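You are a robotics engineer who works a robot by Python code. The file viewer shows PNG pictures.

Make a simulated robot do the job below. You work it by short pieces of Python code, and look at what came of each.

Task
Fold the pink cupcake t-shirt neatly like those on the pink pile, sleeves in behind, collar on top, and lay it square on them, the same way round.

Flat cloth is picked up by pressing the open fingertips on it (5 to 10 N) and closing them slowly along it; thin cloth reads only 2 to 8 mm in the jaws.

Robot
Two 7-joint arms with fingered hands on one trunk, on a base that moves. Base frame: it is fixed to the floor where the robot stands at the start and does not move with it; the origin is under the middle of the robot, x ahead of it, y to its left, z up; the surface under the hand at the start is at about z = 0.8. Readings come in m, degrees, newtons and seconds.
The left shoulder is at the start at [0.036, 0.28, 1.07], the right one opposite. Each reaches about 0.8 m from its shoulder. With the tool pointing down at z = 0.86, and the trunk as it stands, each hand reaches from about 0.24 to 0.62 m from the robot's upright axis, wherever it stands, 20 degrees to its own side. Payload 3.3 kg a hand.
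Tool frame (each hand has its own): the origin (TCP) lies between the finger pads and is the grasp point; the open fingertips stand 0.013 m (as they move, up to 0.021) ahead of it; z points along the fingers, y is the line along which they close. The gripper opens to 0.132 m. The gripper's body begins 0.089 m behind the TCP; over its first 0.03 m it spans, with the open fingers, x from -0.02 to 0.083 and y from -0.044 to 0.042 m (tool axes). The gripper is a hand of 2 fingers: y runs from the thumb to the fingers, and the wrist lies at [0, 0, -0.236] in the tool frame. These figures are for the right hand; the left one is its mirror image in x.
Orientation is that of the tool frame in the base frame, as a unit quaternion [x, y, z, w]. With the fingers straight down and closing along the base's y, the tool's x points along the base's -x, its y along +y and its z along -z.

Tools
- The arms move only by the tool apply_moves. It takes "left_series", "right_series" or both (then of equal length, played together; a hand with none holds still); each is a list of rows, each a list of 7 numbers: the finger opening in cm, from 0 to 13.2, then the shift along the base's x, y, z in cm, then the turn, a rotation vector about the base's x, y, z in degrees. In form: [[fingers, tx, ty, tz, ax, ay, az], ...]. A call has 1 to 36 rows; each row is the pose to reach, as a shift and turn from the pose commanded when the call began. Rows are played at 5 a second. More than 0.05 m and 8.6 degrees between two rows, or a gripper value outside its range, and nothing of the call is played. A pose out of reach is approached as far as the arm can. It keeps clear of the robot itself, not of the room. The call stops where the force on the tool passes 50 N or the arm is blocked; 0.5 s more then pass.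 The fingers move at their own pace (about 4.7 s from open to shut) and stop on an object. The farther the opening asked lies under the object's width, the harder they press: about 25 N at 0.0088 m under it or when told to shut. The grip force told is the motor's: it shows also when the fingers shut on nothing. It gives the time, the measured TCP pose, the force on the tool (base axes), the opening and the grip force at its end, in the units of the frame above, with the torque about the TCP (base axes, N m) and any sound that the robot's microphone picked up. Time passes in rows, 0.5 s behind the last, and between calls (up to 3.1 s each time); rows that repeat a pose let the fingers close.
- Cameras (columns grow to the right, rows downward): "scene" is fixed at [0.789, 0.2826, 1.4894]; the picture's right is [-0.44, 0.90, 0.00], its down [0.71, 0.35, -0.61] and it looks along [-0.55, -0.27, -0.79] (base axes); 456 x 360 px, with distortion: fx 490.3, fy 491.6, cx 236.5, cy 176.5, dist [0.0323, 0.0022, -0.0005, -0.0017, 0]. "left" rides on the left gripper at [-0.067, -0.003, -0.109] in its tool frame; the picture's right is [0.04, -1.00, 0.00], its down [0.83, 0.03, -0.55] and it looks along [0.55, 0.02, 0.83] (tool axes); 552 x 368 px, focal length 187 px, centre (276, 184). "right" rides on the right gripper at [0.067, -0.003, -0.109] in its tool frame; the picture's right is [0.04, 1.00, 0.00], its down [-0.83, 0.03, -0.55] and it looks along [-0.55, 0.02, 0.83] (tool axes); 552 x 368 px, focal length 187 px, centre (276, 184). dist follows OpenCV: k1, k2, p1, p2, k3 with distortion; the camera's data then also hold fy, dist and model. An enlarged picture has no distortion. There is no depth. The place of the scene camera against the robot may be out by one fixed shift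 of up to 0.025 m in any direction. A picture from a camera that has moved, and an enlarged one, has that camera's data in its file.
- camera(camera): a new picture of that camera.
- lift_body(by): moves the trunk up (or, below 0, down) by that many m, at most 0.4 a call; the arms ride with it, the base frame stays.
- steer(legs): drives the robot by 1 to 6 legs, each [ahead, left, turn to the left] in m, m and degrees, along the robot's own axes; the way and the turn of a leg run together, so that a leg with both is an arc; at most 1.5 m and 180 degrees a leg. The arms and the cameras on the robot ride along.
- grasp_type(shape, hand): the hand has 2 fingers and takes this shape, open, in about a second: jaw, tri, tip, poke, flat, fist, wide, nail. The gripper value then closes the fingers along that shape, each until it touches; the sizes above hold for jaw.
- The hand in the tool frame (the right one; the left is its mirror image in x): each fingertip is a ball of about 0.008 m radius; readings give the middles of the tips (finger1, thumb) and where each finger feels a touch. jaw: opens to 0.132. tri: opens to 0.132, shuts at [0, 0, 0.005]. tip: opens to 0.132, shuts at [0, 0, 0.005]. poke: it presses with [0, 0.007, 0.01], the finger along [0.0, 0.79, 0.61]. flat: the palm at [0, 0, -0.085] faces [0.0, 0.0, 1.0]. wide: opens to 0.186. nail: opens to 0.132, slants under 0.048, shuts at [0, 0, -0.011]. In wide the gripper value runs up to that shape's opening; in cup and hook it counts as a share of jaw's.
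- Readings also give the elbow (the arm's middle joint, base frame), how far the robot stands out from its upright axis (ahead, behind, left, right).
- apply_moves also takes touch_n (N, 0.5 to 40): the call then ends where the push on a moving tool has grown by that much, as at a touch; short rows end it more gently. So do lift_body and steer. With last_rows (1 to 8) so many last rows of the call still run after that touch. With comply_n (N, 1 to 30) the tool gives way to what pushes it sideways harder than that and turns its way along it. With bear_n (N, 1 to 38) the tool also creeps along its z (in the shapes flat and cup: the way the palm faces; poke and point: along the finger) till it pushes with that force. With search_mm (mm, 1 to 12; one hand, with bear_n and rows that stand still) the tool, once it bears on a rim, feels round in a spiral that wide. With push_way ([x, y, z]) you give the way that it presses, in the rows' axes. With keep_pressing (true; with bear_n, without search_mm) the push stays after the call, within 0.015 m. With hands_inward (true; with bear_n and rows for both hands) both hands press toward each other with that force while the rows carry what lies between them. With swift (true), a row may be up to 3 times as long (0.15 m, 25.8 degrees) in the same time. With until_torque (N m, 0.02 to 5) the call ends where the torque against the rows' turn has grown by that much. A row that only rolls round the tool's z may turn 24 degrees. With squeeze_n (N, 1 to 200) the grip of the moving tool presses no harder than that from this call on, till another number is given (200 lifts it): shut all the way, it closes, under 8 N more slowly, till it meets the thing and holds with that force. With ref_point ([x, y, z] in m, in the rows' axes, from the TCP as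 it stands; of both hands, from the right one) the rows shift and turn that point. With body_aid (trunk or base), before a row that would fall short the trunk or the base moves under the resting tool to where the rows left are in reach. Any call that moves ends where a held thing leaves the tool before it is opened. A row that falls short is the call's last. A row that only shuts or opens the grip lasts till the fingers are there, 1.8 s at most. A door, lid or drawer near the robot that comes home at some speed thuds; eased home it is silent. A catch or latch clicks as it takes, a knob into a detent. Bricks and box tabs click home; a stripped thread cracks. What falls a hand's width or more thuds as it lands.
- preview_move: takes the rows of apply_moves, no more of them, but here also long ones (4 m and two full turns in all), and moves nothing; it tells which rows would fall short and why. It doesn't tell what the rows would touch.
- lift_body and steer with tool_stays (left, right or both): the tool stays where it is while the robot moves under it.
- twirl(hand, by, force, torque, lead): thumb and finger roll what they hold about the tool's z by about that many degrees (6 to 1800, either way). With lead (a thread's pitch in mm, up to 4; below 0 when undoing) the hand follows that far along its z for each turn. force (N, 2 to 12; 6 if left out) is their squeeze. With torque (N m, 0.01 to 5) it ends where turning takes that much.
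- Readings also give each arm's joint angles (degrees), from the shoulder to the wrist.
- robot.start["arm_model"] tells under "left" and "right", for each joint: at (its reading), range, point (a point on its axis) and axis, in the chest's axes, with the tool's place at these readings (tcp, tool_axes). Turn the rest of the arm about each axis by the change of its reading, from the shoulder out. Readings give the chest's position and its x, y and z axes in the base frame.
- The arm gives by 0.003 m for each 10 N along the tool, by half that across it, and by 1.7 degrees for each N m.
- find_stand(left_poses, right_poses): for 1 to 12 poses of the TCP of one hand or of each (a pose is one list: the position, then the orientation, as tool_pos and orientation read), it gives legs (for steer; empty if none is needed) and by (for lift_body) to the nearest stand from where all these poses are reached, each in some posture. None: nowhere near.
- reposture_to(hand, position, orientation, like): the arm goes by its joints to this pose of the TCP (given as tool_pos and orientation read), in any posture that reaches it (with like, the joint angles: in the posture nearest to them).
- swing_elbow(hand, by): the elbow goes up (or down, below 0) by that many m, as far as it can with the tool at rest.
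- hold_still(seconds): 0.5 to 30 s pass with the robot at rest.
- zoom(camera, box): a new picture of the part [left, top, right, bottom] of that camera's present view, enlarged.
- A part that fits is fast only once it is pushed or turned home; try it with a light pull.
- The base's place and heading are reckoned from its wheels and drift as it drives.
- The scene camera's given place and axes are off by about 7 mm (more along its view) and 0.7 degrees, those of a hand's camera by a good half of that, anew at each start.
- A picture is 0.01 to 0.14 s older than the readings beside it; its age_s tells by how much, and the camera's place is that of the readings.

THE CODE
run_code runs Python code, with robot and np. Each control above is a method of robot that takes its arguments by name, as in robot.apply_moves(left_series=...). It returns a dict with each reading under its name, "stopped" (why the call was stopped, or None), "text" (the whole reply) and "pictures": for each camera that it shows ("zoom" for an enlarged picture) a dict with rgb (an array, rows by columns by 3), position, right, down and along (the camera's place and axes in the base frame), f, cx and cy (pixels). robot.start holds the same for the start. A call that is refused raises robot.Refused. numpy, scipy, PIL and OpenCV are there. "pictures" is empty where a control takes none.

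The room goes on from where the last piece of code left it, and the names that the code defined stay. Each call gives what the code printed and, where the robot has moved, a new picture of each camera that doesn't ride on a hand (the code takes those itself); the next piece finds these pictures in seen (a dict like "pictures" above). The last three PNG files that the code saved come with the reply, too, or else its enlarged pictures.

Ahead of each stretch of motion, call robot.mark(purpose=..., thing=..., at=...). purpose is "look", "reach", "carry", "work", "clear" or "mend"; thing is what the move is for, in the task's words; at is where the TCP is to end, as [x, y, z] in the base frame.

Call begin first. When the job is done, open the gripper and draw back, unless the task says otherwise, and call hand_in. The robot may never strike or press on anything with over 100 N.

Request:
begin()

```text
The code runs in /workdir/runs/start0.
time_s: 0.0
left_tool_pos: [0.3747, 0.2355, 1.1025]
left_orientation: [0.002, 1.0, 0.001, 0.0]
left_force: [0.0, 0.0, 0.0]
left_ft_torque: [0.0, 0.0, 0.0]
left_gripper_width: 0.1319
left_grip_force: 0.0
left_shape: jaw
left_fingertips: [[0.0, 0.0742, 0.0052], [-0.0001, -0.0751, 0.0052]]
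left_joint angles: [164.8, 3.8, -145.2, 77.5, -82.8, 75.6, -140.4]
left_elbow: [0.155, 0.283, 1.337]
right_tool_pos: [0.3933, -0.1144, 1.0387]
right_orientation: [0.001, 1.0, 0.0, 0.001]
right_force: [0.0, 0.0, 0.0]
right_ft_torque: [0.0, 0.0, 0.0]
right_gripper_width: 0.1319
right_grip_force: 0.0
right_shape: jaw
right_fingertips: [[0.0001, 0.0742, 0.0049], [0.0002, -0.074, 0.0053]]
right_joint angles: [152.4, -1.7, -124.8, 77.2, -73.1, 63.8, 69.8]
right_elbow: [0.203, -0.248, 1.308]
trunk travel left (down, up): [-0.352, 0.409]
robot x, y, heading: [0.0002, -0.006, 0.2]
stands out: [0.47, 0.28, 0.35, 0.34]
chest position: [0.0197, 0.0005, 1.0701]
chest axes: [[0.9969, 0.0, -0.0789], [0.0, 1.0, -0.0004], [0.0789, 0.0004, 0.9969]]
at 0 s; pictures: scene
```

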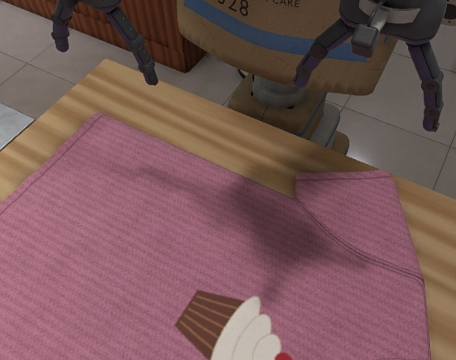

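```python
import numpy as np, cv2
from PIL import Image
print(robot.start.keys())
print(robot.start['text'])
print(robot.start['arm_model'])
def snap(c,name=None,scale=2):
    r=robot.camera(camera=c)
    p=r['pictures'][c]
    im=Image.fromarray(p['rgb']); im=im.resize((im.width*scale,im.height*scale),Image.LANCZOS)
    im.save(name or f'{c}.png')
    return p
pl=snap('left'); pr=snap('right'); ps=snap('scene')
for p in (pl,pr,ps): print({k:v for k,v in p.items() if k!='rgb'})
```

```text
dict_keys(['stopped', 'text', 'time_s', 'left_tool_pos', 'left_orientation', 'left_force', 'left_ft_torque', 'left_gripper_width', 'left_grip_force', 'left_shape', 'left_fingertips', 'left_joint angles', 'left_elbow', 'right_tool_pos', 'right_orientation', 'right_force', 'right_ft_torque', 'right_gripper_width', 'right_grip_force', 'right_shape', 'right_fingertips', 'right_joint angles', 'right_elbow', 'trunk travel left (down, up)', 'robot x, y, heading', 'stands out', 'chest position', 'chest axes', 'pictures', 'arm_model'])
time_s: 0.0
left_tool_pos: [0.3747, 0.2355, 1.1025]
left_orientation: [0.002, 1.0, 0.001, 0.0]
left_force: [0.0, 0.0, 0.0]
left_ft_torque: [0.0, 0.0, 0.0]
left_gripper_width: 0.1319
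left_grip_force: 0.0
left_shape: jaw
left_fingertips: [[0.0, 0.0742, 0.0052], [-0.0001, -0.0751, 0.0052]]
left_joint angles: [164.8, 3.8, -145.2, 77.5, -82.8, 75.6, -140.4]
left_elbow: [0.155, 0.283, 1.337]
right_tool_pos: [0.3933, -0.1144, 1.0387]
right_orientation: [0.001, 1.0, 0.0, 0.001]
right_force: [0.0, 0.0, 0.0]
right_ft_torque: [0.0, 0.0, 0.0]
right_gripper_width: 0.1319
right_grip_force: 0.0
right_shape: jaw
right_fingertips: [[0.0001, 0.0742, 0.0049], [0.0002, -0.074, 0.0053]]
right_joint angles: [152.4, -1.7, -124.8, 77.2, -73.1, 63.8, 69.8]
right_elbow: [0.203, -0.248, 1.308]
trunk travel left (down, up): [-0.352, 0.409]
robot x, y, heading: [0.0002, -0.006, 0.2]
stands out: [0.47, 0.28, 0.35, 0.34]
chest position: [0.0197, 0.0005, 1.0701]
chest axes: [[0.9969, 0.0, -0.0789], [0.0, 1.0, -0.0004], [0.0789, 0.0004, 0.9969]]
{'left': {'at': [164.83, 3.81, -145.21, 77.5, -82.81, 75.61, -140.38], 'range': [[-66.0, 170.0], [-23.0, 147.0], [-147.0, 147.0], [2.0, 144.0], [-84.0, 84.0], [-115.0, 115.0], [-172.0, 172.0]], 'point': [[0.0161, 0.2137, 0.0008], [0.0161, 0.2798, 0.0008], [0.0386, 0.2855, 0.0851], [0.1139, 0.2829, 0.2766], [0.2824, 0.181, 0.3117], [0.3275, 0.2337, 0.298], [0.3321, 0.2339, 0.2432]], 'axis': [[0.0, -1.0, -0.0004], [-0.9661, -0.0001, 0.2582], [-0.2576, -0.0661, -0.964], [0.5372, 0.8195, -0.1997], [-0.0777, -0.1877, -0.9792], [-0.766, 0.6398, -0.0619], [-0.0833, -0.0033, 0.9965]], 'slides': [False, False, False, False, False, False, False], 'tcp': [0.3472, 0.2345, 0.0624], 'tool_axes': [[-0.9965, 0.0028, -0.0833], [0.0025, 1.0, 0.0036], [0.0833, 0.0033, -0.9965]]}, 'right': {'at': [152.45, -1.68, -124.78, 77.19, -73.07, 63.77, 69.82], 'range': [[-66.0, 170.0], [-23.0, 147.0], [-147.0, 147.0], [2.0, 144.0], [-84.0, 84.0], [-115.0, 115.0], [-172.0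, 172.0]], 'point': [[0.0161, -0.2146, 0.0006], [0.0161, -0.2807, 0.0006], [0.0562, -0.2781, 0.0782], [0.1639, -0.249, 0.2511], [0.2893, -0.0935, 0.2618], [0.3513, -0.1155, 0.2356], [0.3559, -0.1154, 0.1808]], 'axis': [[0.0, -1.0, -0.0004], [0.8882, 0.0002, -0.4594], [0.4592, 0.029, 0.8879], [-0.7372, 0.57, 0.3627], [0.3378, -0.1538, 0.9285], [0.345, 0.9381, 0.0299], [0.0839, 0.0009, -0.9965]], 'slides': [False, False, False, False, False, False, False], 'tcp': [0.3711, -0.1153, 0.0001], 'tool_axes': [[-0.9965, 0.0015, -0.0839], [0.0014, 1.0, 0.001], [0.0839, 0.0009, -0.9965]]}}
{'position': array([0.4409, 0.2329, 1.2113]), 'right': array([-0.0438, -0.999 , -0.0022]), 'down': array([-0.8328,  0.0353,  0.5524]), 'along': array([-0.5518,  0.0261, -0.8336]), 'f': 187.2, 'cx': 276.0, 'cy': 184.0, 'age_s': 0.054}
{'position': array([ 0.3255, -0.1164,  1.1471]), 'right': array([-3.880e-02,  9.992e-01, -2.000e-04]), 'down': array([0.8318, 0.0324, 0.5541]), 'along': array([ 0.5538,  0.0213, -0.8325]), 'f': 187.2, 'cx': 276.0, 'cy': 184.0, 'age_s': 0.03}
{'position': array([0.789 , 0.2826, 1.4894]), 'right': array([-0.4447,  0.8957,  0.    ]), 'down': array([ 0.7098,  0.3524, -0.6099]), 'along': array([-0.5463, -0.2712, -0.7925]), 'f': 490.3, 'cx': 236.5, 'cy': 176.5, 'fy': 491.6, 'dist': array([ 0.0323,  0.0022, -0.0005, -0.0017,  0.    ]), 'model': 'radial', 'age_s': 0.088}
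at 0 s; pictures: left.png, right.png, scene.png
```

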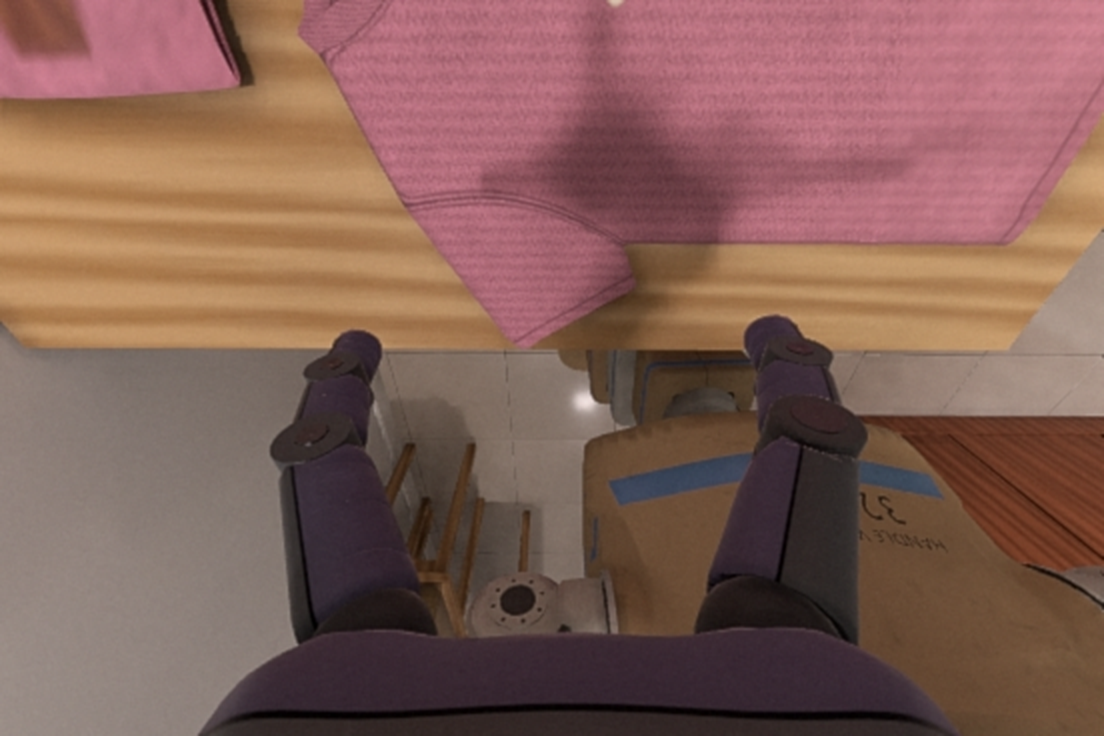

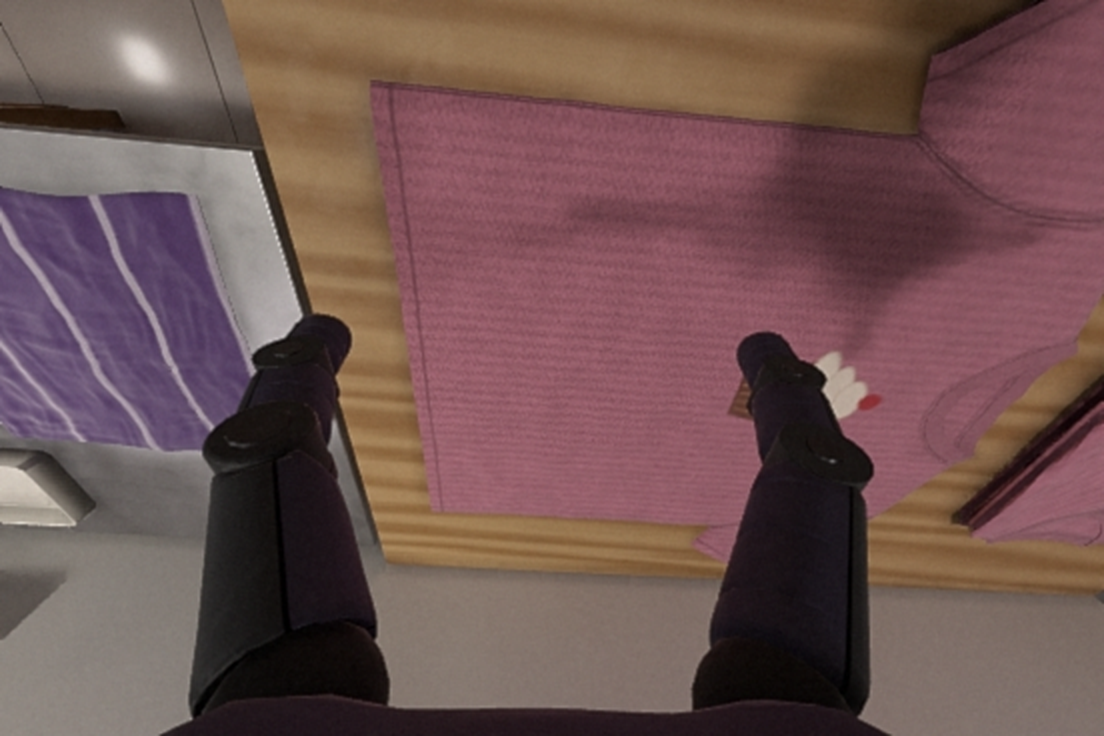

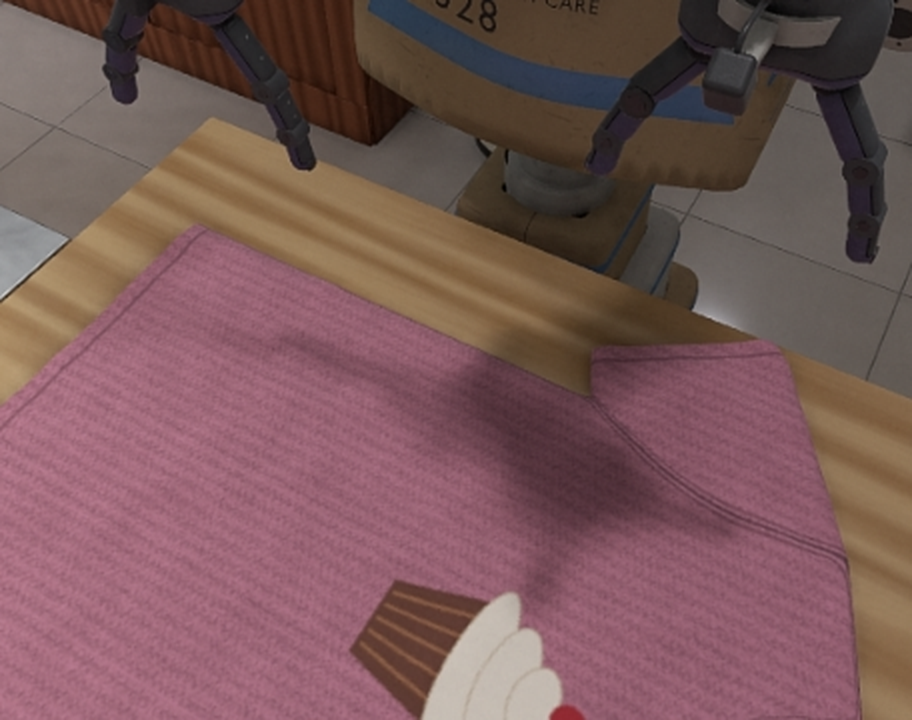

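```python
def proj(p,P):
    P=np.asarray(P,float); d=P-p['position']
    z=d@p['along']; x=(d@p['right'])/z; y=(d@p['down'])/z
    if 'dist' in p:
        k1,k2,p1,p2,k3=p['dist']; r2=x*x+y*y; g=1+k1*r2+k2*r2**2+k3*r2**3
        x,y=x*g+2*p1*x*y+p2*(r2+2*x*x), y*g+p1*(r2+2*y*y)+2*p2*x*y
    return p['cx']+p['f']*x, p['cy']+p.get('fy',p['f'])*y, z
def ray(p,u,v):
    x=(u-p['cx'])/p['f']; y=(v-p['cy'])/p.get('fy',p['f'])
    if 'dist' in p:
        K=np.array([[p['f'],0,p['cx']],[0,p['fy'],p['cy']],[0,0,1]])
        x,y=cv2.undistortPoints(np.array([[[u,v]]],float),K,np.array(p['dist']))[0,0]
    d=p['along']+x*p['right']+y*p['down']
    return d/np.linalg.norm(d)
def bp(p,u,v,z=0.8):
    d=ray(p,u,v); return p['position']+d*(z-p['position'][2])/d[2]
def top(p,z=0.8,xr=(0.1,1.1),yr=(-0.5,0.9),s=800,name=None,grid=0.1):
    # picture: up=+x, left=+y
    H=int((xr[1]-xr[0])*s); W=int((yr[1]-yr[0])*s)
    X=xr[1]-(np.arange(H)+.5)/s; Y=yr[1]-(np.arange(W)+.5)/s
    XX,YY=np.meshgrid(X,Y,indexing='ij')
    u,v,d=proj(p,np.stack([XX,YY,np.full_like(XX,z)],-1))
    u[d<=0.01]=-10
    im=cv2.remap(p['rgb'],u.astype('f4'),v.astype('f4'),cv2.INTER_CUBIC)
    if grid:
        ov=im.copy()
        for x in np.arange(np.ceil(xr[0]/grid)*grid,xr[1]+1e-6,grid):
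            r=int((xr[1]-x)*s); cv2.line(ov,(0,r),(W,r),(0,255,255),1); cv2.putText(im,f'{x:.2f}',(2,r-2),0,0.45,(255,255,0),1);cv2.putText(ov,f'{x:.2f}',(2,r-2),0,0.45,(255,255,0),1)
        for y in np.arange(np.ceil(yr[0]/grid)*grid,yr[1]+1e-6,grid):
            c=int((yr[1]-y)*s); cv2.line(ov,(c,0),(c,H),(0,255,255),1); cv2.putText(im,f'{y:.2f}',(c+2,12),0,0.45,(255,255,0),1);cv2.putText(ov,f'{y:.2f}',(c+2,12),0,0.45,(255,255,0),1)
        im=cv2.addWeighted(im,0.7,ov,0.3,0)
    if name: Image.fromarray(im).save(name)
    return im
pl0,pr0,ps0=pl,pr,ps
top(pl,name='a.png');top(pr,name='b.png');top(ps,name='c.png')
```

```text
at 0 s; pictures: a.png, b.png, c.png
```

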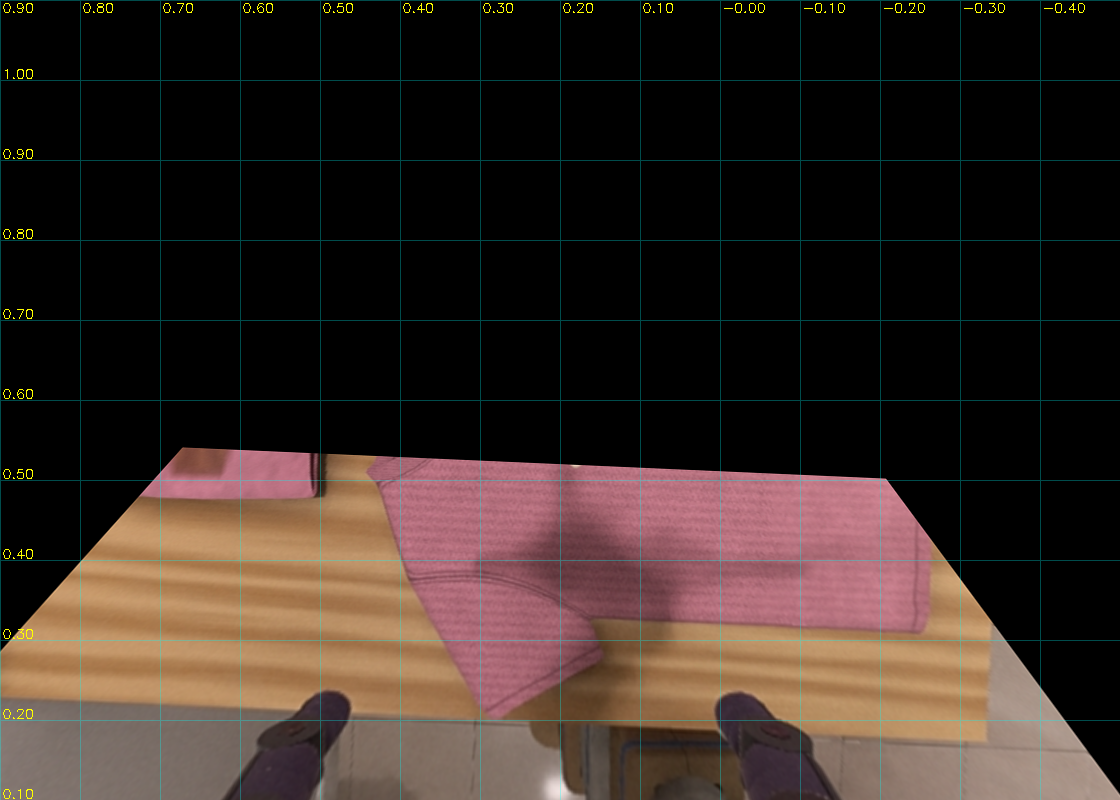

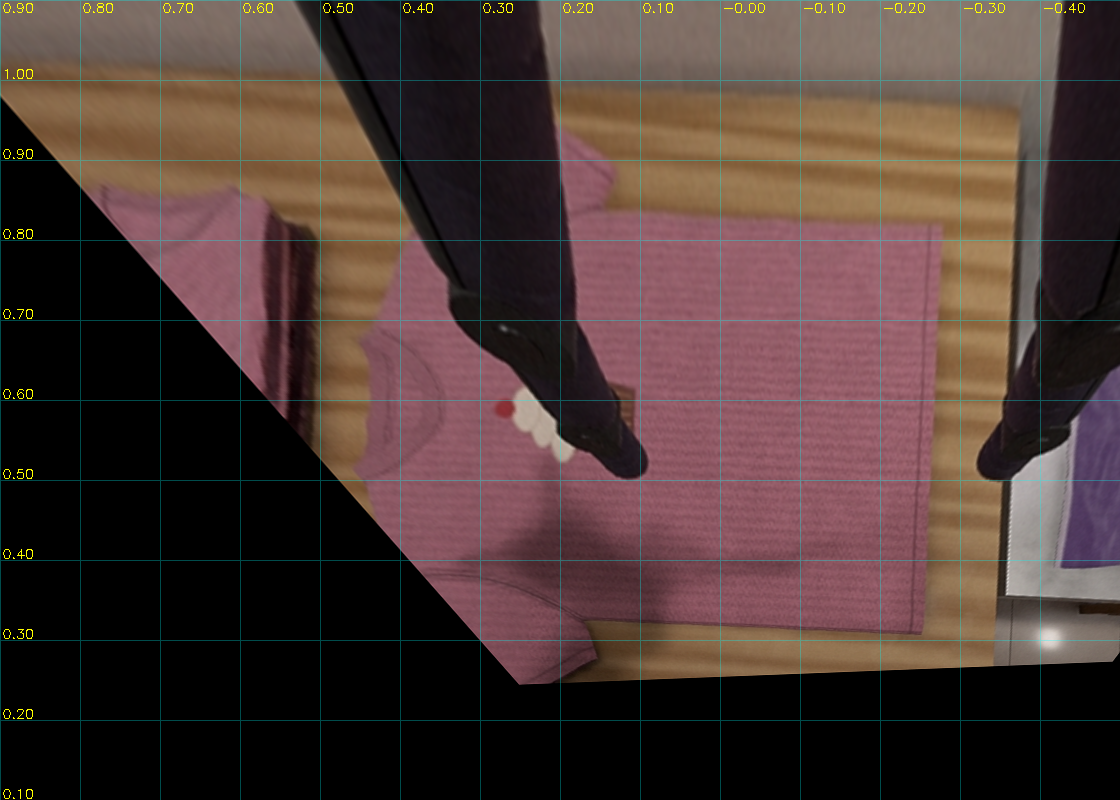

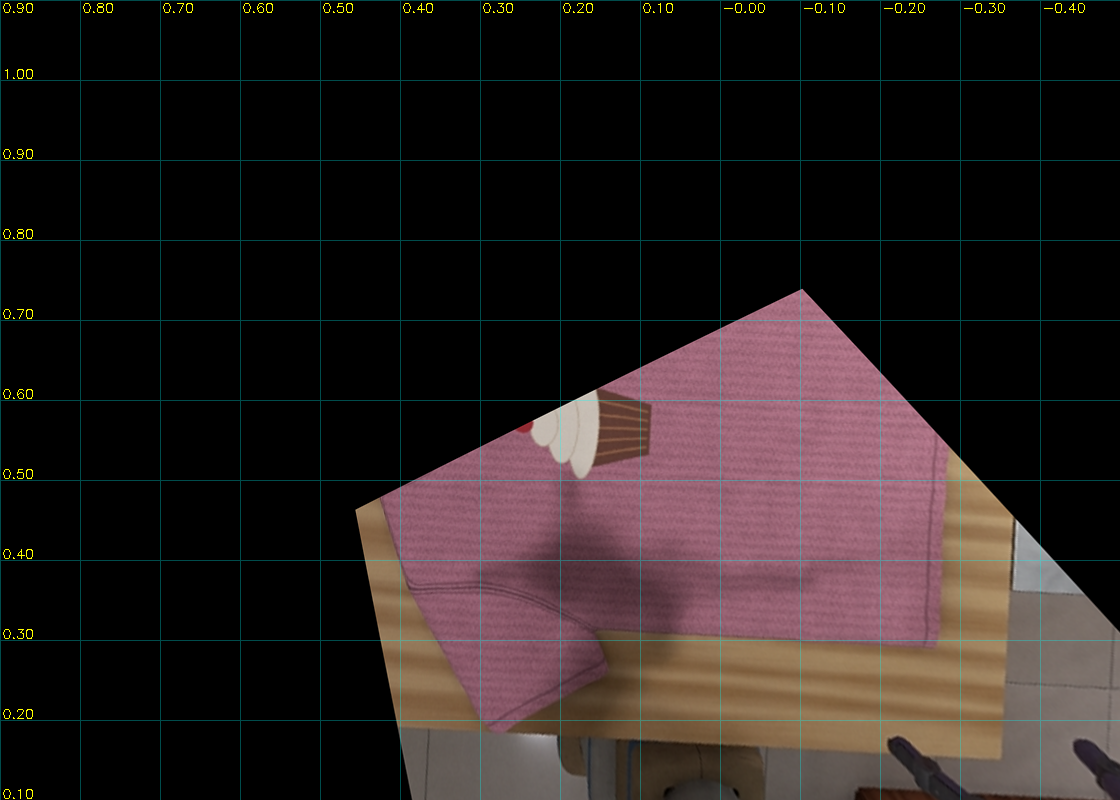

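```python
r=robot.zoom(camera='right',box=[440,160,552,300]); Image.fromarray(r['pictures']['zoom']['rgb']).save('a.png'); print(r['pictures']['zoom']['rgb'].shape); zr=r['pictures']['zoom']
r=robot.zoom(camera='left',box=[0,0,200,100]); Image.fromarray(r['pictures']['zoom']['rgb']).save('b.png'); zl=r['pictures']['zoom']
r=robot.zoom(camera='right',box=[0,0,200,280]); Image.fromarray(r['pictures']['zoom']['rgb']).save('c.png')
print({k:v for k,v in zl.items() if k!='rgb'})
```

```text
(368, 552, 3)
{'position': array([0.4409, 0.2329, 1.2113]), 'right': array([-0.0438, -0.999 , -0.0022]), 'down': array([-0.8328,  0.0353,  0.5524]), 'along': array([-0.5518,  0.0261, -0.8336]), 'f': 516.7, 'cx': 761.8, 'cy': 507.8, 'age_s': 0.054}
at 0 s; pictures: a.png, b.png, c.png
```

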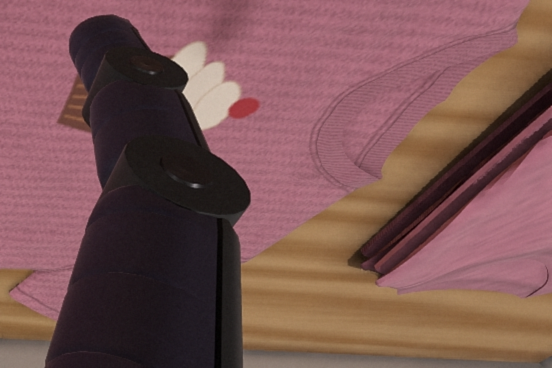

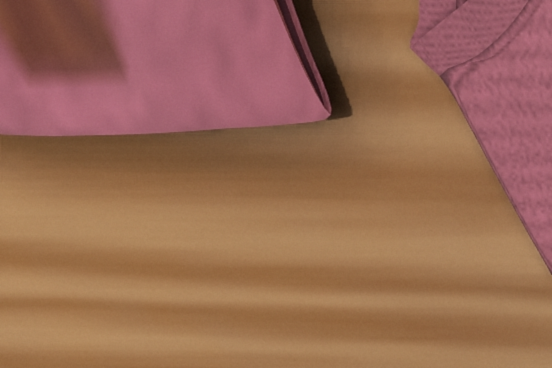

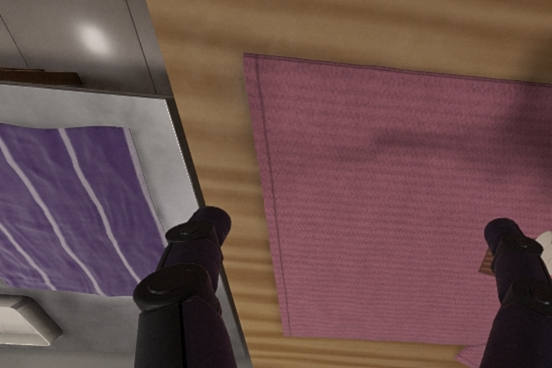

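```python
from scipy.spatial.transform import Rotation as Rot, Slerp
from scipy.interpolate import PchipInterpolator, CubicSpline
S={'r':robot.start}
def pose(h):
    r=S['r']; return np.array(r[h+'_tool_pos'],float), Rot.from_quat(r[h+'_orientation'])
R0=Rot.from_quat([0,1,0,0])
def ori(yaw=0,fwd=0,left=0):
    # yaw about z from the start orientation, then lean the fingers toward +x (fwd) and +y (left)
    return Rot.from_euler('x',left,degrees=True)*Rot.from_euler('y',-fwd,degrees=True)*Rot.from_euler('z',yaw,degrees=True)*R0
G={'left':13.2,'right':13.2}
def row(h,p,R,g):
    p0,r0=pose(h)
    return [float(g)]+list((np.array(p)-p0)*100)+list((R*r0.inv()).as_rotvec(degrees=True))
def path(h,wps,n,ease=True,smooth=True):
    # wps: list of (t in 0..1, pos, R, grip)
    p0,r0=pose(h)
    ts=[0]+[w[0] for w in wps]; P=np.array([p0]+[w[1] for w in wps]); Rs=Rot.concatenate([r0]+[w[2] for w in wps]); gs=[G[h]]+[w[3] for w in wps]
    t=np.arange(1,n+1)/n
    if ease: t=0.6*t+0.4*(0.5-0.5*np.cos(np.pi*t))
    t=np.clip(t,0,1)
    PP=PchipInterpolator(ts,P)(t) if (smooth and len(ts)>2) else np.stack([np.interp(t,ts,P[:,i]) for i in range(3)],1)
    RR=Slerp(ts,Rs)(t); gg=np.interp(t,ts,gs)
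    return [row(h,PP[i],RR[i],gg[i]) for i in range(n)]
def chk(rows):
    a=np.vstack([np.zeros(7),rows]); dp=np.linalg.norm(np.diff(a[:,1:4],axis=0),axis=1).max()
    R=Rot.from_rotvec(a[:,4:],degrees=True); dr=np.degrees((R[1:]*R[:-1].inv()).magnitude()).max()
    return round(dp,2),round(dr,2)
def show(r,keys=('tool_pos','force','gripper_width','grip_force','joint angles','fingertips')):
    print('t',r.get('time_s'),'stopped',r['stopped'])
    for h in('left','right'):
        print(h,{k:r.get(h+'_'+k) for k in keys}, 'z-axis',Rot.from_quat(r[h+'_orientation']).apply([0,0,1]).round(2))
def go(L=None,R=None,verbose=False,**kw):
    a={}
    if L is not None: a['left_series']=[[float(x) for x in q] for q in L]
    if R is not None: a['right_series']=[[float(x) for x in q] for q in R]
    r=robot.apply_moves(**a,**kw); S['r']=r
    if L is not None: G['left']=L[-1][0]
    if R is not None: G['right']=R[-1][0]
    if verbose: print(r['text'])
    else: show(r)
    return r
def pv(L=None,R=None):
    a={}
    if L is not None: a['left_series']=[[float(x) for x in q] for q in L]
    if R is not None: a['right_series']=[[float(x) for x in q] for q in R]
    r=robot.preview_move(**a); print(r['text']); return r
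L=path('left',[(1,[0.48,0.42,1.12],ori(15,40),4.5)],12)
R=path('right',[(1,[0.43,-0.23,1.02],ori(90),4.5)],14)
print(chk(L),chk(R))
pv(L=L);pv(R=R)
seqL=[([0.48,0.42,1.12],ori(15,40)),([0.44,0.39,0.9],ori(90)),([0.44,0.39,0.81],ori(90)),([0.52,0.39,1.08],ori(90,15)),([0.27,0.39,0.82],ori(90,30)),([0.55,0.39,0.81],ori(90)),([0.30,0.39,1.08],ori(90)),([0.55,0.39,0.82],ori(90,0))]
seqR=[([0.43,-0.23,1.02],ori(90)),([0.43,-0.24,0.9],ori(90)),([0.43,-0.24,0.81],ori(90)),([0.52,-0.24,1.08],ori(90,15)),([0.27,-0.24,0.82],ori(90,30)),([0.55,-0.24,0.81],ori(90)),([0.30,-0.24,1.08],ori(90)),([0.55,-0.24,0.82],ori(90,0))]
pv(L=[row('left',p,r,4) for p,r in seqL]); pv(R=[row('right',p,r,4) for p,r in seqR])
```

```text
(np.float64(2.17), np.float64(4.35)) (np.float64(1.07), np.float64(7.87))
every row is in reach
left fingertips at the last pose, as now bent (base frame): [[0.467, 0.491, 1.105], [0.497, 0.347, 1.13]]
every row is in reach
right fingertips at the last pose, as now bent (base frame): [[0.355, -0.231, 1.016], [0.503, -0.231, 1.016]]
left hand would fall short: row 4, 5, 6, 7, 8 (row 4: joint 3, 5 at its end (1 is at the shoulder); short by 0.024 m and 1.0 degrees; another posture of the arm reaches the last pose; with body_aid the robot looks for a place from which the rows are in reach)
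left fingertips at the last pose, as now bent (base frame): [[0.474, 0.389, 0.816], [0.623, 0.39, 0.816]]
right hand would fall short: row 5, 6 (row 5: joint 3, 4 at its end (1 is at the shoulder); short by 0.122 m and 6.0 degrees; another posture of the arm reaches the last pose; with body_aid the robot looks for a place from which the rows are in reach)
right fingertips at the last pose, as now bent (base frame): [[0.475, -0.241, 0.816], [0.623, -0.241, 0.816]]
at 0 s; pictures: scene
```

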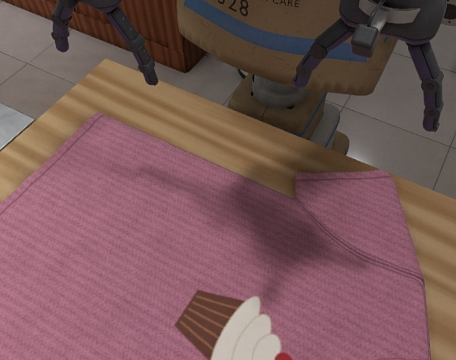

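```python
from scipy.optimize import least_squares
AM=robot.start['arm_model']
def chest(r=None):
    r=r or S['r']; return np.array(r['chest position']), np.array(r['chest axes']).T
def rotm(a,t):
    K=np.array([[0,-a[2],a[1]],[a[2],0,-a[0]],[-a[1],a[0],0]]); return np.eye(3)+np.sin(t)*K+(1-np.cos(t))*K@K
for h in AM:
    if h in('left','right'):
        AM[h]['ax']=np.array(AM[h]['axis'])/np.linalg.norm(AM[h]['axis'],axis=1)[:,None]; AM[h]['pt']=np.array(AM[h]['point'])
        AM[h]['R']=Rot.from_matrix(np.array(AM[h]['tool_axes']).T).as_matrix()
def fk(h,q,ch=None,full=False):
    m=AM[h]; c,C=ch or chest()
    R=C.copy(); t=c.copy(); pts=[];axs=[]
    for i in range(7):
        a=m['ax'][i]; p=m['pt'][i]
        pts.append(R@p+t); axs.append(R@a)
        Ri=rotm(a,np.radians(q[i]-m['at'][i]))
        t=t+R@(p-Ri@p); R=R@Ri
    P=R@np.array(m['tcp'])+t; RT=R@m['R']
    return (P,RT,np.array(pts),np.array(axs)) if full else (P,RT)
def ik(h,p,R,q0,ch=None,margin=2,w=0.002):
    lo,hi=np.array(AM[h]['range']).T; lo=lo+margin; hi=hi-margin
    Rm=R.as_matrix(); q0=np.clip(q0,lo+1e-3,hi-1e-3)
    def f(q):
        P,RT=fk(h,q,ch)
        return np.r_[(P-p)*100,Rot.from_matrix(RT@Rm.T).as_rotvec()*20,w*(q-q0)]
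    s=least_squares(f,q0,bounds=(lo,hi),max_nfev=60)
    return s.x,np.linalg.norm(s.fun[:3])/100,np.degrees(np.linalg.norm(s.fun[3:6])/20)
for h in('left','right'):
    q=S['r'][h+'_joint angles']; P,RT,pts,axs=fk(h,q,full=True); print(P,pose(h)[0]); print(pts.round(3))
    print(fk(h,np.zeros(7),(np.zeros(3),np.eye(3)),True))
def fs(Ls=None,Rs=None):
    a={}
    if Ls: a['left_poses']=[list(map(float,list(p)+list(r.as_quat()))) for p,r in Ls]
    if Rs: a['right_poses']=[list(map(float,list(p)+list(r.as_quat()))) for p,r in Rs]
    r=robot.find_stand(**a); print(r['text']); return r
fs(seqL,seqR)
```

```text
[0.37079876 0.23496396 1.10464259] [0.3747 0.2355 1.1025]
[[0.036 0.214 1.07 ]
 [0.036 0.28  1.07 ]
 [0.065 0.286 1.152]
 [0.155 0.283 1.337]
 [0.326 0.182 1.358]
 [0.37  0.234 1.341]
 [0.37  0.234 1.286]]
(array([ 0.01906852,  0.28002546, -0.79554011]), array([[-9.00910962e-05,  9.99992608e-01,  3.84398139e-03],
       [ 9.99999866e-01,  8.81305527e-05,  5.10195745e-04],
       [ 5.09853201e-04,  3.84402683e-03, -9.99992482e-01]]), array([[ 0.0161    ,  0.2137    ,  0.0008    ],
       [ 0.01609308,  0.27979998,  0.00085196],
       [ 0.01643717,  0.27975849, -0.08658436],
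       [ 0.04551286,  0.27977959, -0.29030894],
       [ 0.01791307,  0.27987087, -0.48841526],
       [ 0.01819426,  0.27988745, -0.55911823],
       [ 0.01837705,  0.27991856, -0.61411101]]), array([[ 0.00000000e+00, -9.99999920e-01, -3.99999968e-04],
       [ 9.99993484e-01,  1.83594896e-06,  3.61006010e-03],
       [-3.64088815e-03, -4.36861373e-04,  9.99993277e-01],
       [ 5.94159743e-05, -9.99999884e-01, -4.77516834e-04],
       [ 9.99993120e-01,  7.19935818e-05,  3.70866269e-03],
       [ 1.14072743e-04, -9.99999868e-01, -5.01271473e-04],
       [-3.80440531e-03, -5.14812523e-04,  9.99992631e-01]]))
[ 0.38946695 -0.11491571  1.04054585] [ 0.3933 -0.1144  1.0387]
[[ 0.036 -0.214  1.07 ]
 [ 0.036 -0.28   1.07 ]
 [ 0.082 -0.278  1.144]
 [ 0.203 -0.248  1.307]
 [ 0.329 -0.093  1.308]
 [ 0.389 -0.115  1.277]
 [ 0.389 -0.115  1.222]]
(array([ 0.01886248, -0.28023387, -0.79581093]), array([[ 3.55321828e-05,  9.99993550e-01,  3.59160028e-03],
       [ 9.99999900e-01, -3.71293353e-05,  4.44625353e-04],
       [ 4.44755839e-04,  3.59158413e-03, -9.99993451e-01]]), array([[ 1.61000000e-02, -2.14600000e-01,  6.00000000e-04],
       [ 1.61122291e-02, -2.80699980e-01,  5.50118105e-04],
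       [ 1.64506259e-02, -2.80595916e-01, -8.68364064e-02],
       [ 4.54888183e-02, -2.80398746e-01, -2.90545156e-01],
       [ 1.77978107e-02, -2.80373072e-01, -4.88669125e-01],
       [ 1.80439592e-02, -2.80310352e-01, -5.59481381e-01],
       [ 1.82725044e-02, -2.80328460e-01, -6.14473720e-01]]), array([[ 0.00000000e+00, -9.99999920e-01, -3.99999968e-04],
       [-9.99993857e-01,  1.76424355e-05, -3.50502578e-03],
       [ 3.53905261e-03,  4.36783430e-04, -9.99993642e-01],
       [-1.48875028e-05, -9.99999882e-01, -4.85929470e-04],
       [-9.99993932e-01, -5.82178515e-05, -3.48316396e-03],
       [ 3.63772746e-05, -9.99999903e-01, -4.39611700e-04],
       [ 3.60207982e-03,  4.45299873e-04, -9.99993413e-01]]))
legs: None
by: None
at 0 s; pictures: scene
```

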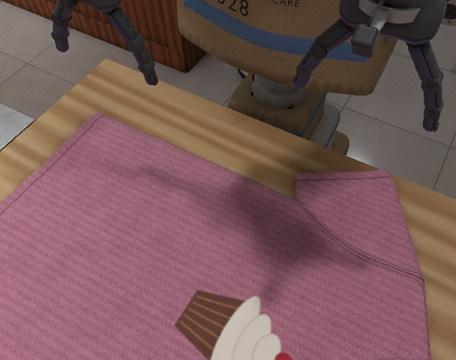

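```python
import time
c0,C0=chest()
def wrist_ik(h,p,R,ch,N=72):
    # cheap feasibility by multi start
    best=None
    for q0 in ([100,30,-90,80,0,90,0],[60,60,-60,90,-30,90,0],[140,20,-120,80,-60,70,0],[30,40,-20,90,0,-60,0],[100,80,-90,60,0,100,0]):
        q,e,er=ik(h,np.array(p),R,np.array(q0,float),ch,margin=3,w=0.0005)
        if e<0.002 and er<1: return q
    return None
t0=time.time()
for dz in (0,0.12,0.2,0.28):
    ch=(c0+[0,0,dz],C0)
    print('dz',dz)
    for z,tl in((0.812,0),(0.82,30),(1.07,0),(1.07,30)):
        s=''
        for x in (0.26,0.30,0.35,0.45,0.52,0.55,0.58,0.62):
            a=wrist_ik('left',[x,0.39,z],ori(90,tl),ch); b=wrist_ik('right',[x,-0.24,z],ori(90,tl),ch)
            s+=f" {x}:{'L' if a is not None else '-'}{'R' if b is not None else '-'}"
        print(z,tl,s)
print(time.time()-t0)
```

```text
dz 0
0.812 0  0.26:L- 0.3:LR 0.35:LR 0.45:LR 0.52:LR 0.55:-R 0.58:-- 0.62:--
0.82 30  0.26:-- 0.3:-- 0.35:-- 0.45:LR 0.52:LR 0.55:LR 0.58:LR 0.62:LR
1.07 0  0.26:-- 0.3:-- 0.35:-R 0.45:-- 0.52:-- 0.55:-- 0.58:-- 0.62:--
1.07 30  0.26:L- 0.3:L- 0.35:LR 0.45:LR 0.52:LR 0.55:LR 0.58:LR 0.62:LR
dz 0.12
0.812 0  0.26:LR 0.3:LR 0.35:LR 0.45:LR 0.52:LR 0.55:LR 0.58:-- 0.62:--
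0.82 30  0.26:-- 0.3:L- 0.35:LR 0.45:LR 0.52:LR 0.55:LR 0.58:LR 0.62:LR
1.07 0  0.26:LR 0.3:LR 0.35:LR 0.45:LR 0.52:-- 0.55:-- 0.58:-- 0.62:--
1.07 30  0.26:-- 0.3:-- 0.35:L- 0.45:LR 0.52:LR 0.55:LR 0.58:LR 0.62:LR
dz 0.2
0.812 0  0.26:LR 0.3:LR 0.35:LR 0.45:LR 0.52:LR 0.55:-- 0.58:-- 0.62:--
0.82 30  0.26:LR 0.3:LR 0.35:LR 0.45:LR 0.52:LR 0.55:LR 0.58:LR 0.62:LR
1.07 0  0.26:L- 0.3:LR 0.35:LR 0.45:LR 0.52:LR 0.55:-- 0.58:-- 0.62:--
1.07 30  0.26:-- 0.3:-- 0.35:-- 0.45:LR 0.52:LR 0.55:LR 0.58:LR 0.62:LR
dz 0.28
0.812 0  0.26:LR 0.3:LR 0.35:LR 0.45:LR 0.52:-- 0.55:-- 0.58:-- 0.62:--
0.82 30  0.26:LR 0.3:LR 0.35:LR 0.45:LR 0.52:LR 0.55:LR 0.58:LR 0.62:--
1.07 0  0.26:L- 0.3:LR 0.35:LR 0.45:LR 0.52:LR 0.55:-R 0.58:-- 0.62:--
1.07 30  0.26:-- 0.3:-- 0.35:-- 0.45:LR 0.52:LR 0.55:LR 0.58:LR 0.62:LR
26.228572368621826
at 0 s; pictures: none, as the robot has not moved
```

```python
robot.mark(purpose='reach',thing='pink cupcake t-shirt',at=[0.375,0.236,1.28])
r=robot.lift_body(by=0.18); S['r']=r; print(r['text'])
pl=snap('left'); pr=snap('right')
a=top(pl,xr=(0.1,1.05),yr=(-0.45,1.05),s=700); b=top(pr,xr=(0.1,1.05),yr=(-0.45,1.05),s=700)
Image.fromarray(np.vstack([a,b])).save('c.png')
pl1,pr1=pl,pr
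```

```text
time_s: 2.6
left_tool_pos: [0.3719, 0.2355, 1.2846]
left_orientation: [0.002, 1.0, 0.0, 0.007]
left_force: [0.0, 0.0, -0.2]
left_ft_torque: [0.0, 0.0, -0.01]
left_gripper_width: 0.1319
left_grip_force: 0.0
left_shape: jaw
left_fingertips: [[0.0, 0.0742, 0.0052], [-0.0001, -0.0751, 0.0052]]
left_joint angles: [159.8, 2.8, -146.0, 74.5, -84.1, 75.6, -142.7]
left_elbow: [0.149, 0.279, 1.515]
right_tool_pos: [0.3944, -0.114, 1.2187]
right_orientation: [0.001, 1.0, -0.001, 0.0]
right_force: [-0.2, 0.1, 0.1]
right_ft_torque: [-0.02, -0.03, 0.0]
right_gripper_width: 0.1319
right_grip_force: 0.0
right_shape: jaw
right_fingertips: [[0.0001, 0.0742, 0.0049], [0.0002, -0.074, 0.0053]]
right_joint angles: [144.5, -4.6, -123.4, 67.8, -83.9, 62.4, 58.7]
right_elbow: [0.206, -0.233, 1.474]
trunk travel left (down, up): [-0.532, 0.229]
robot x, y, heading: [0.0002, -0.006, 0.2]
stands out: [0.46, 0.28, 0.35, 0.34]
chest position: [0.0072, 0.0007, 1.2503]
chest axes: [[0.9999, 0.0, -0.0169], [0.0, 1.0, -0.0006], [0.0169, 0.0006, 0.9999]]
at 3 s; pictures: scene, left.png, right.png, c.png
```

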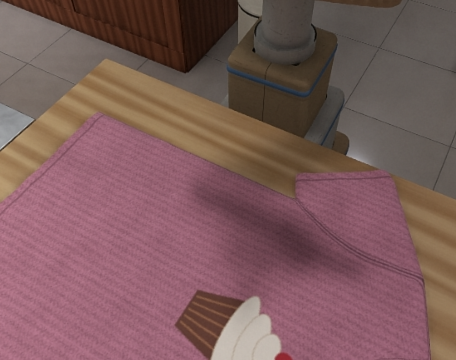

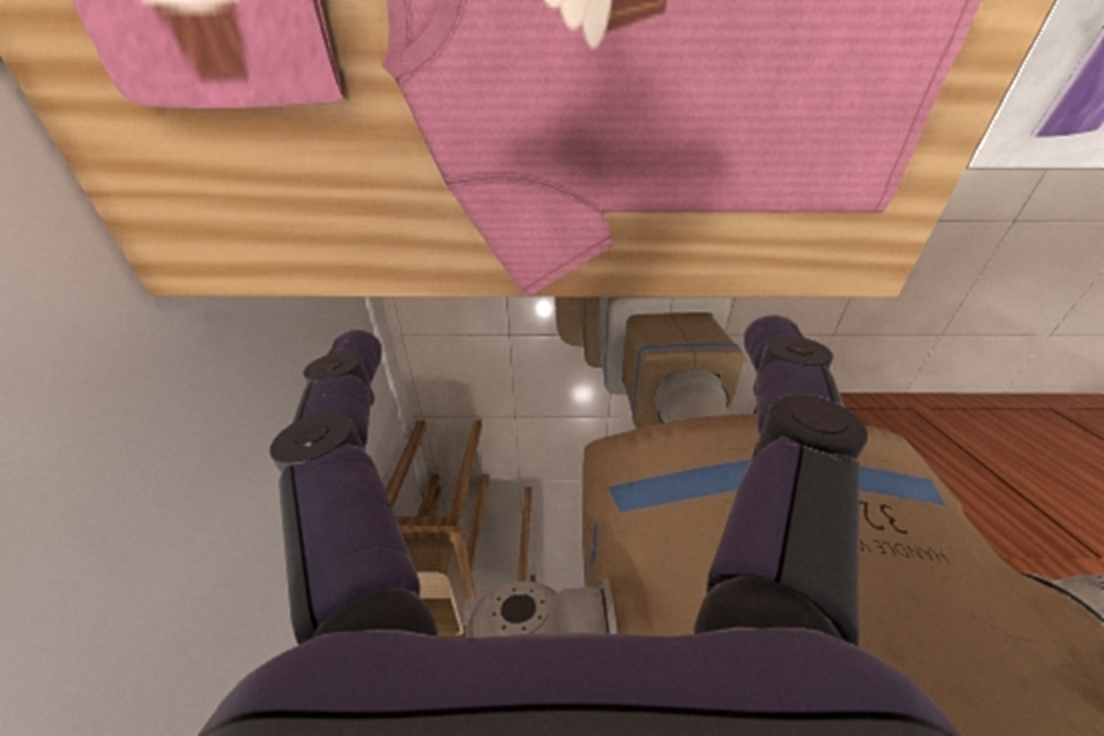

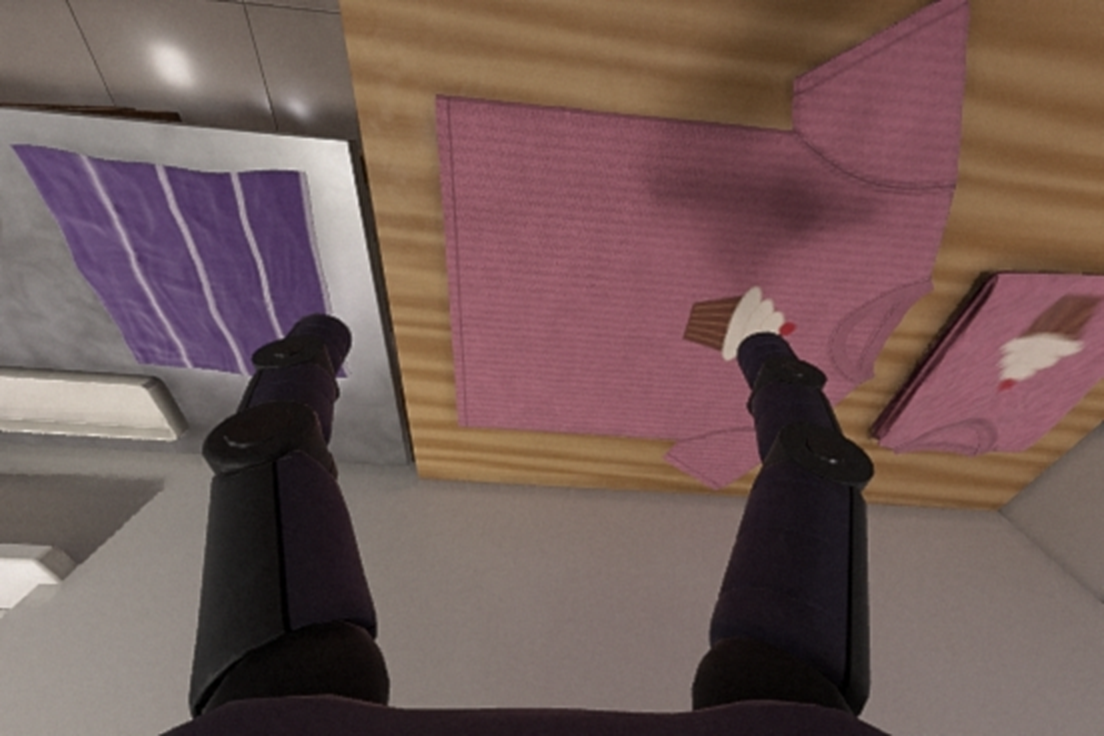

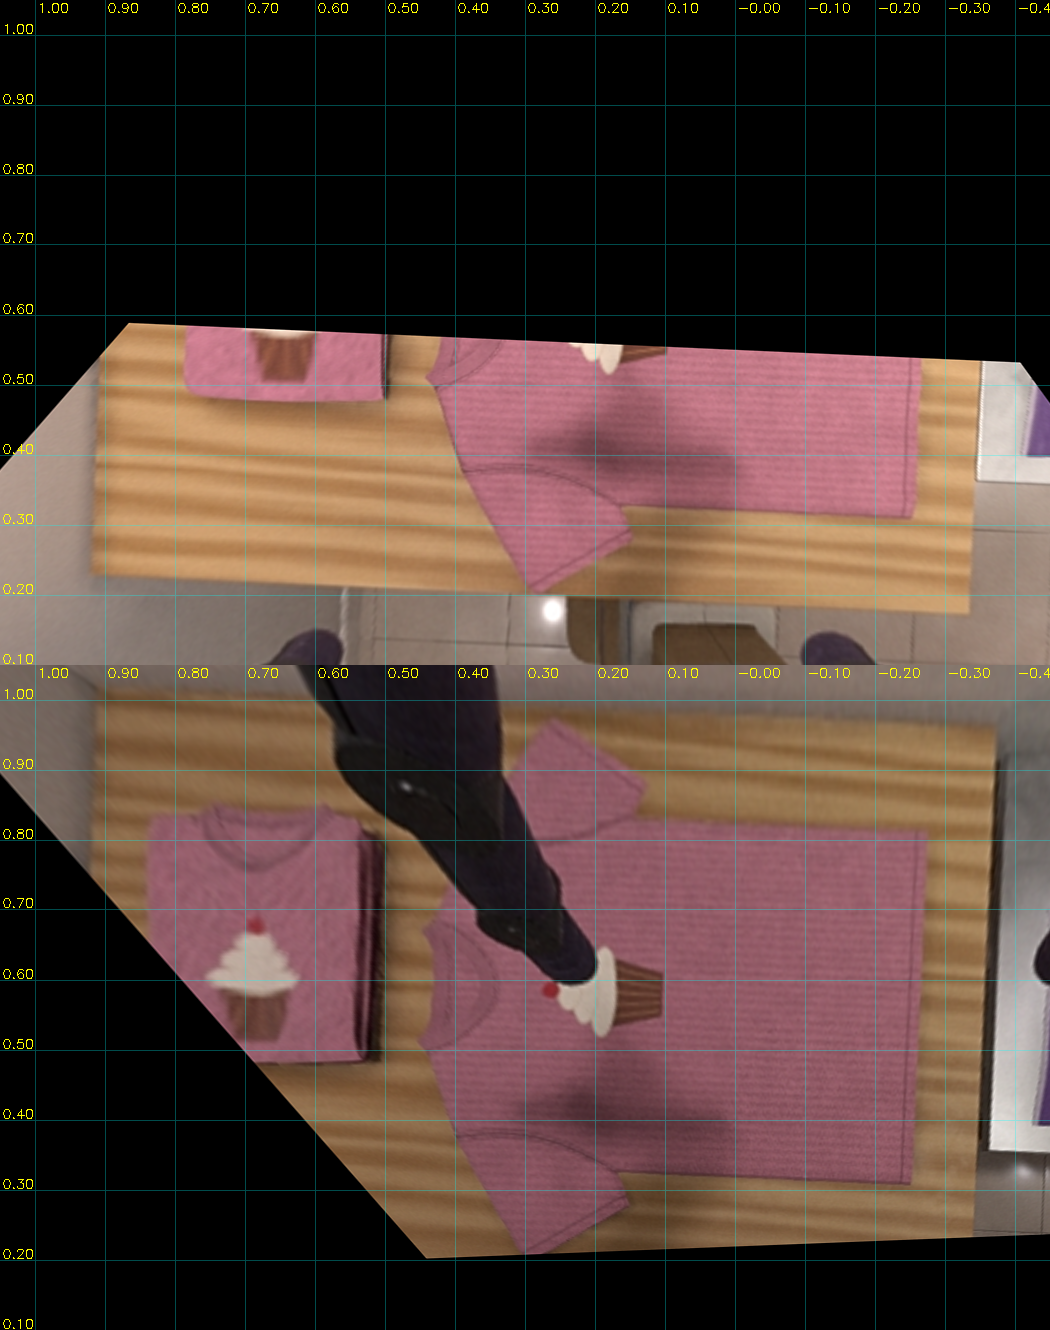

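```python
def zoom(c,box,name=None,scale=2):
    p=robot.zoom(camera=c,box=[int(b) for b in box])['pictures']['zoom']
    if name:
        im=Image.fromarray(p['rgb']); im.resize((im.width*scale,im.height*scale),Image.LANCZOS).save(name)
    return p
zr1=zoom('right',[387,125,552,235],'a.png'); zl1=zoom('left',[25,0,205,120],'b.png')
zr2=zoom('right',[200,20,500,260],'c.png')
```

```text
at 3 s; pictures: a.png, b.png, c.png
```

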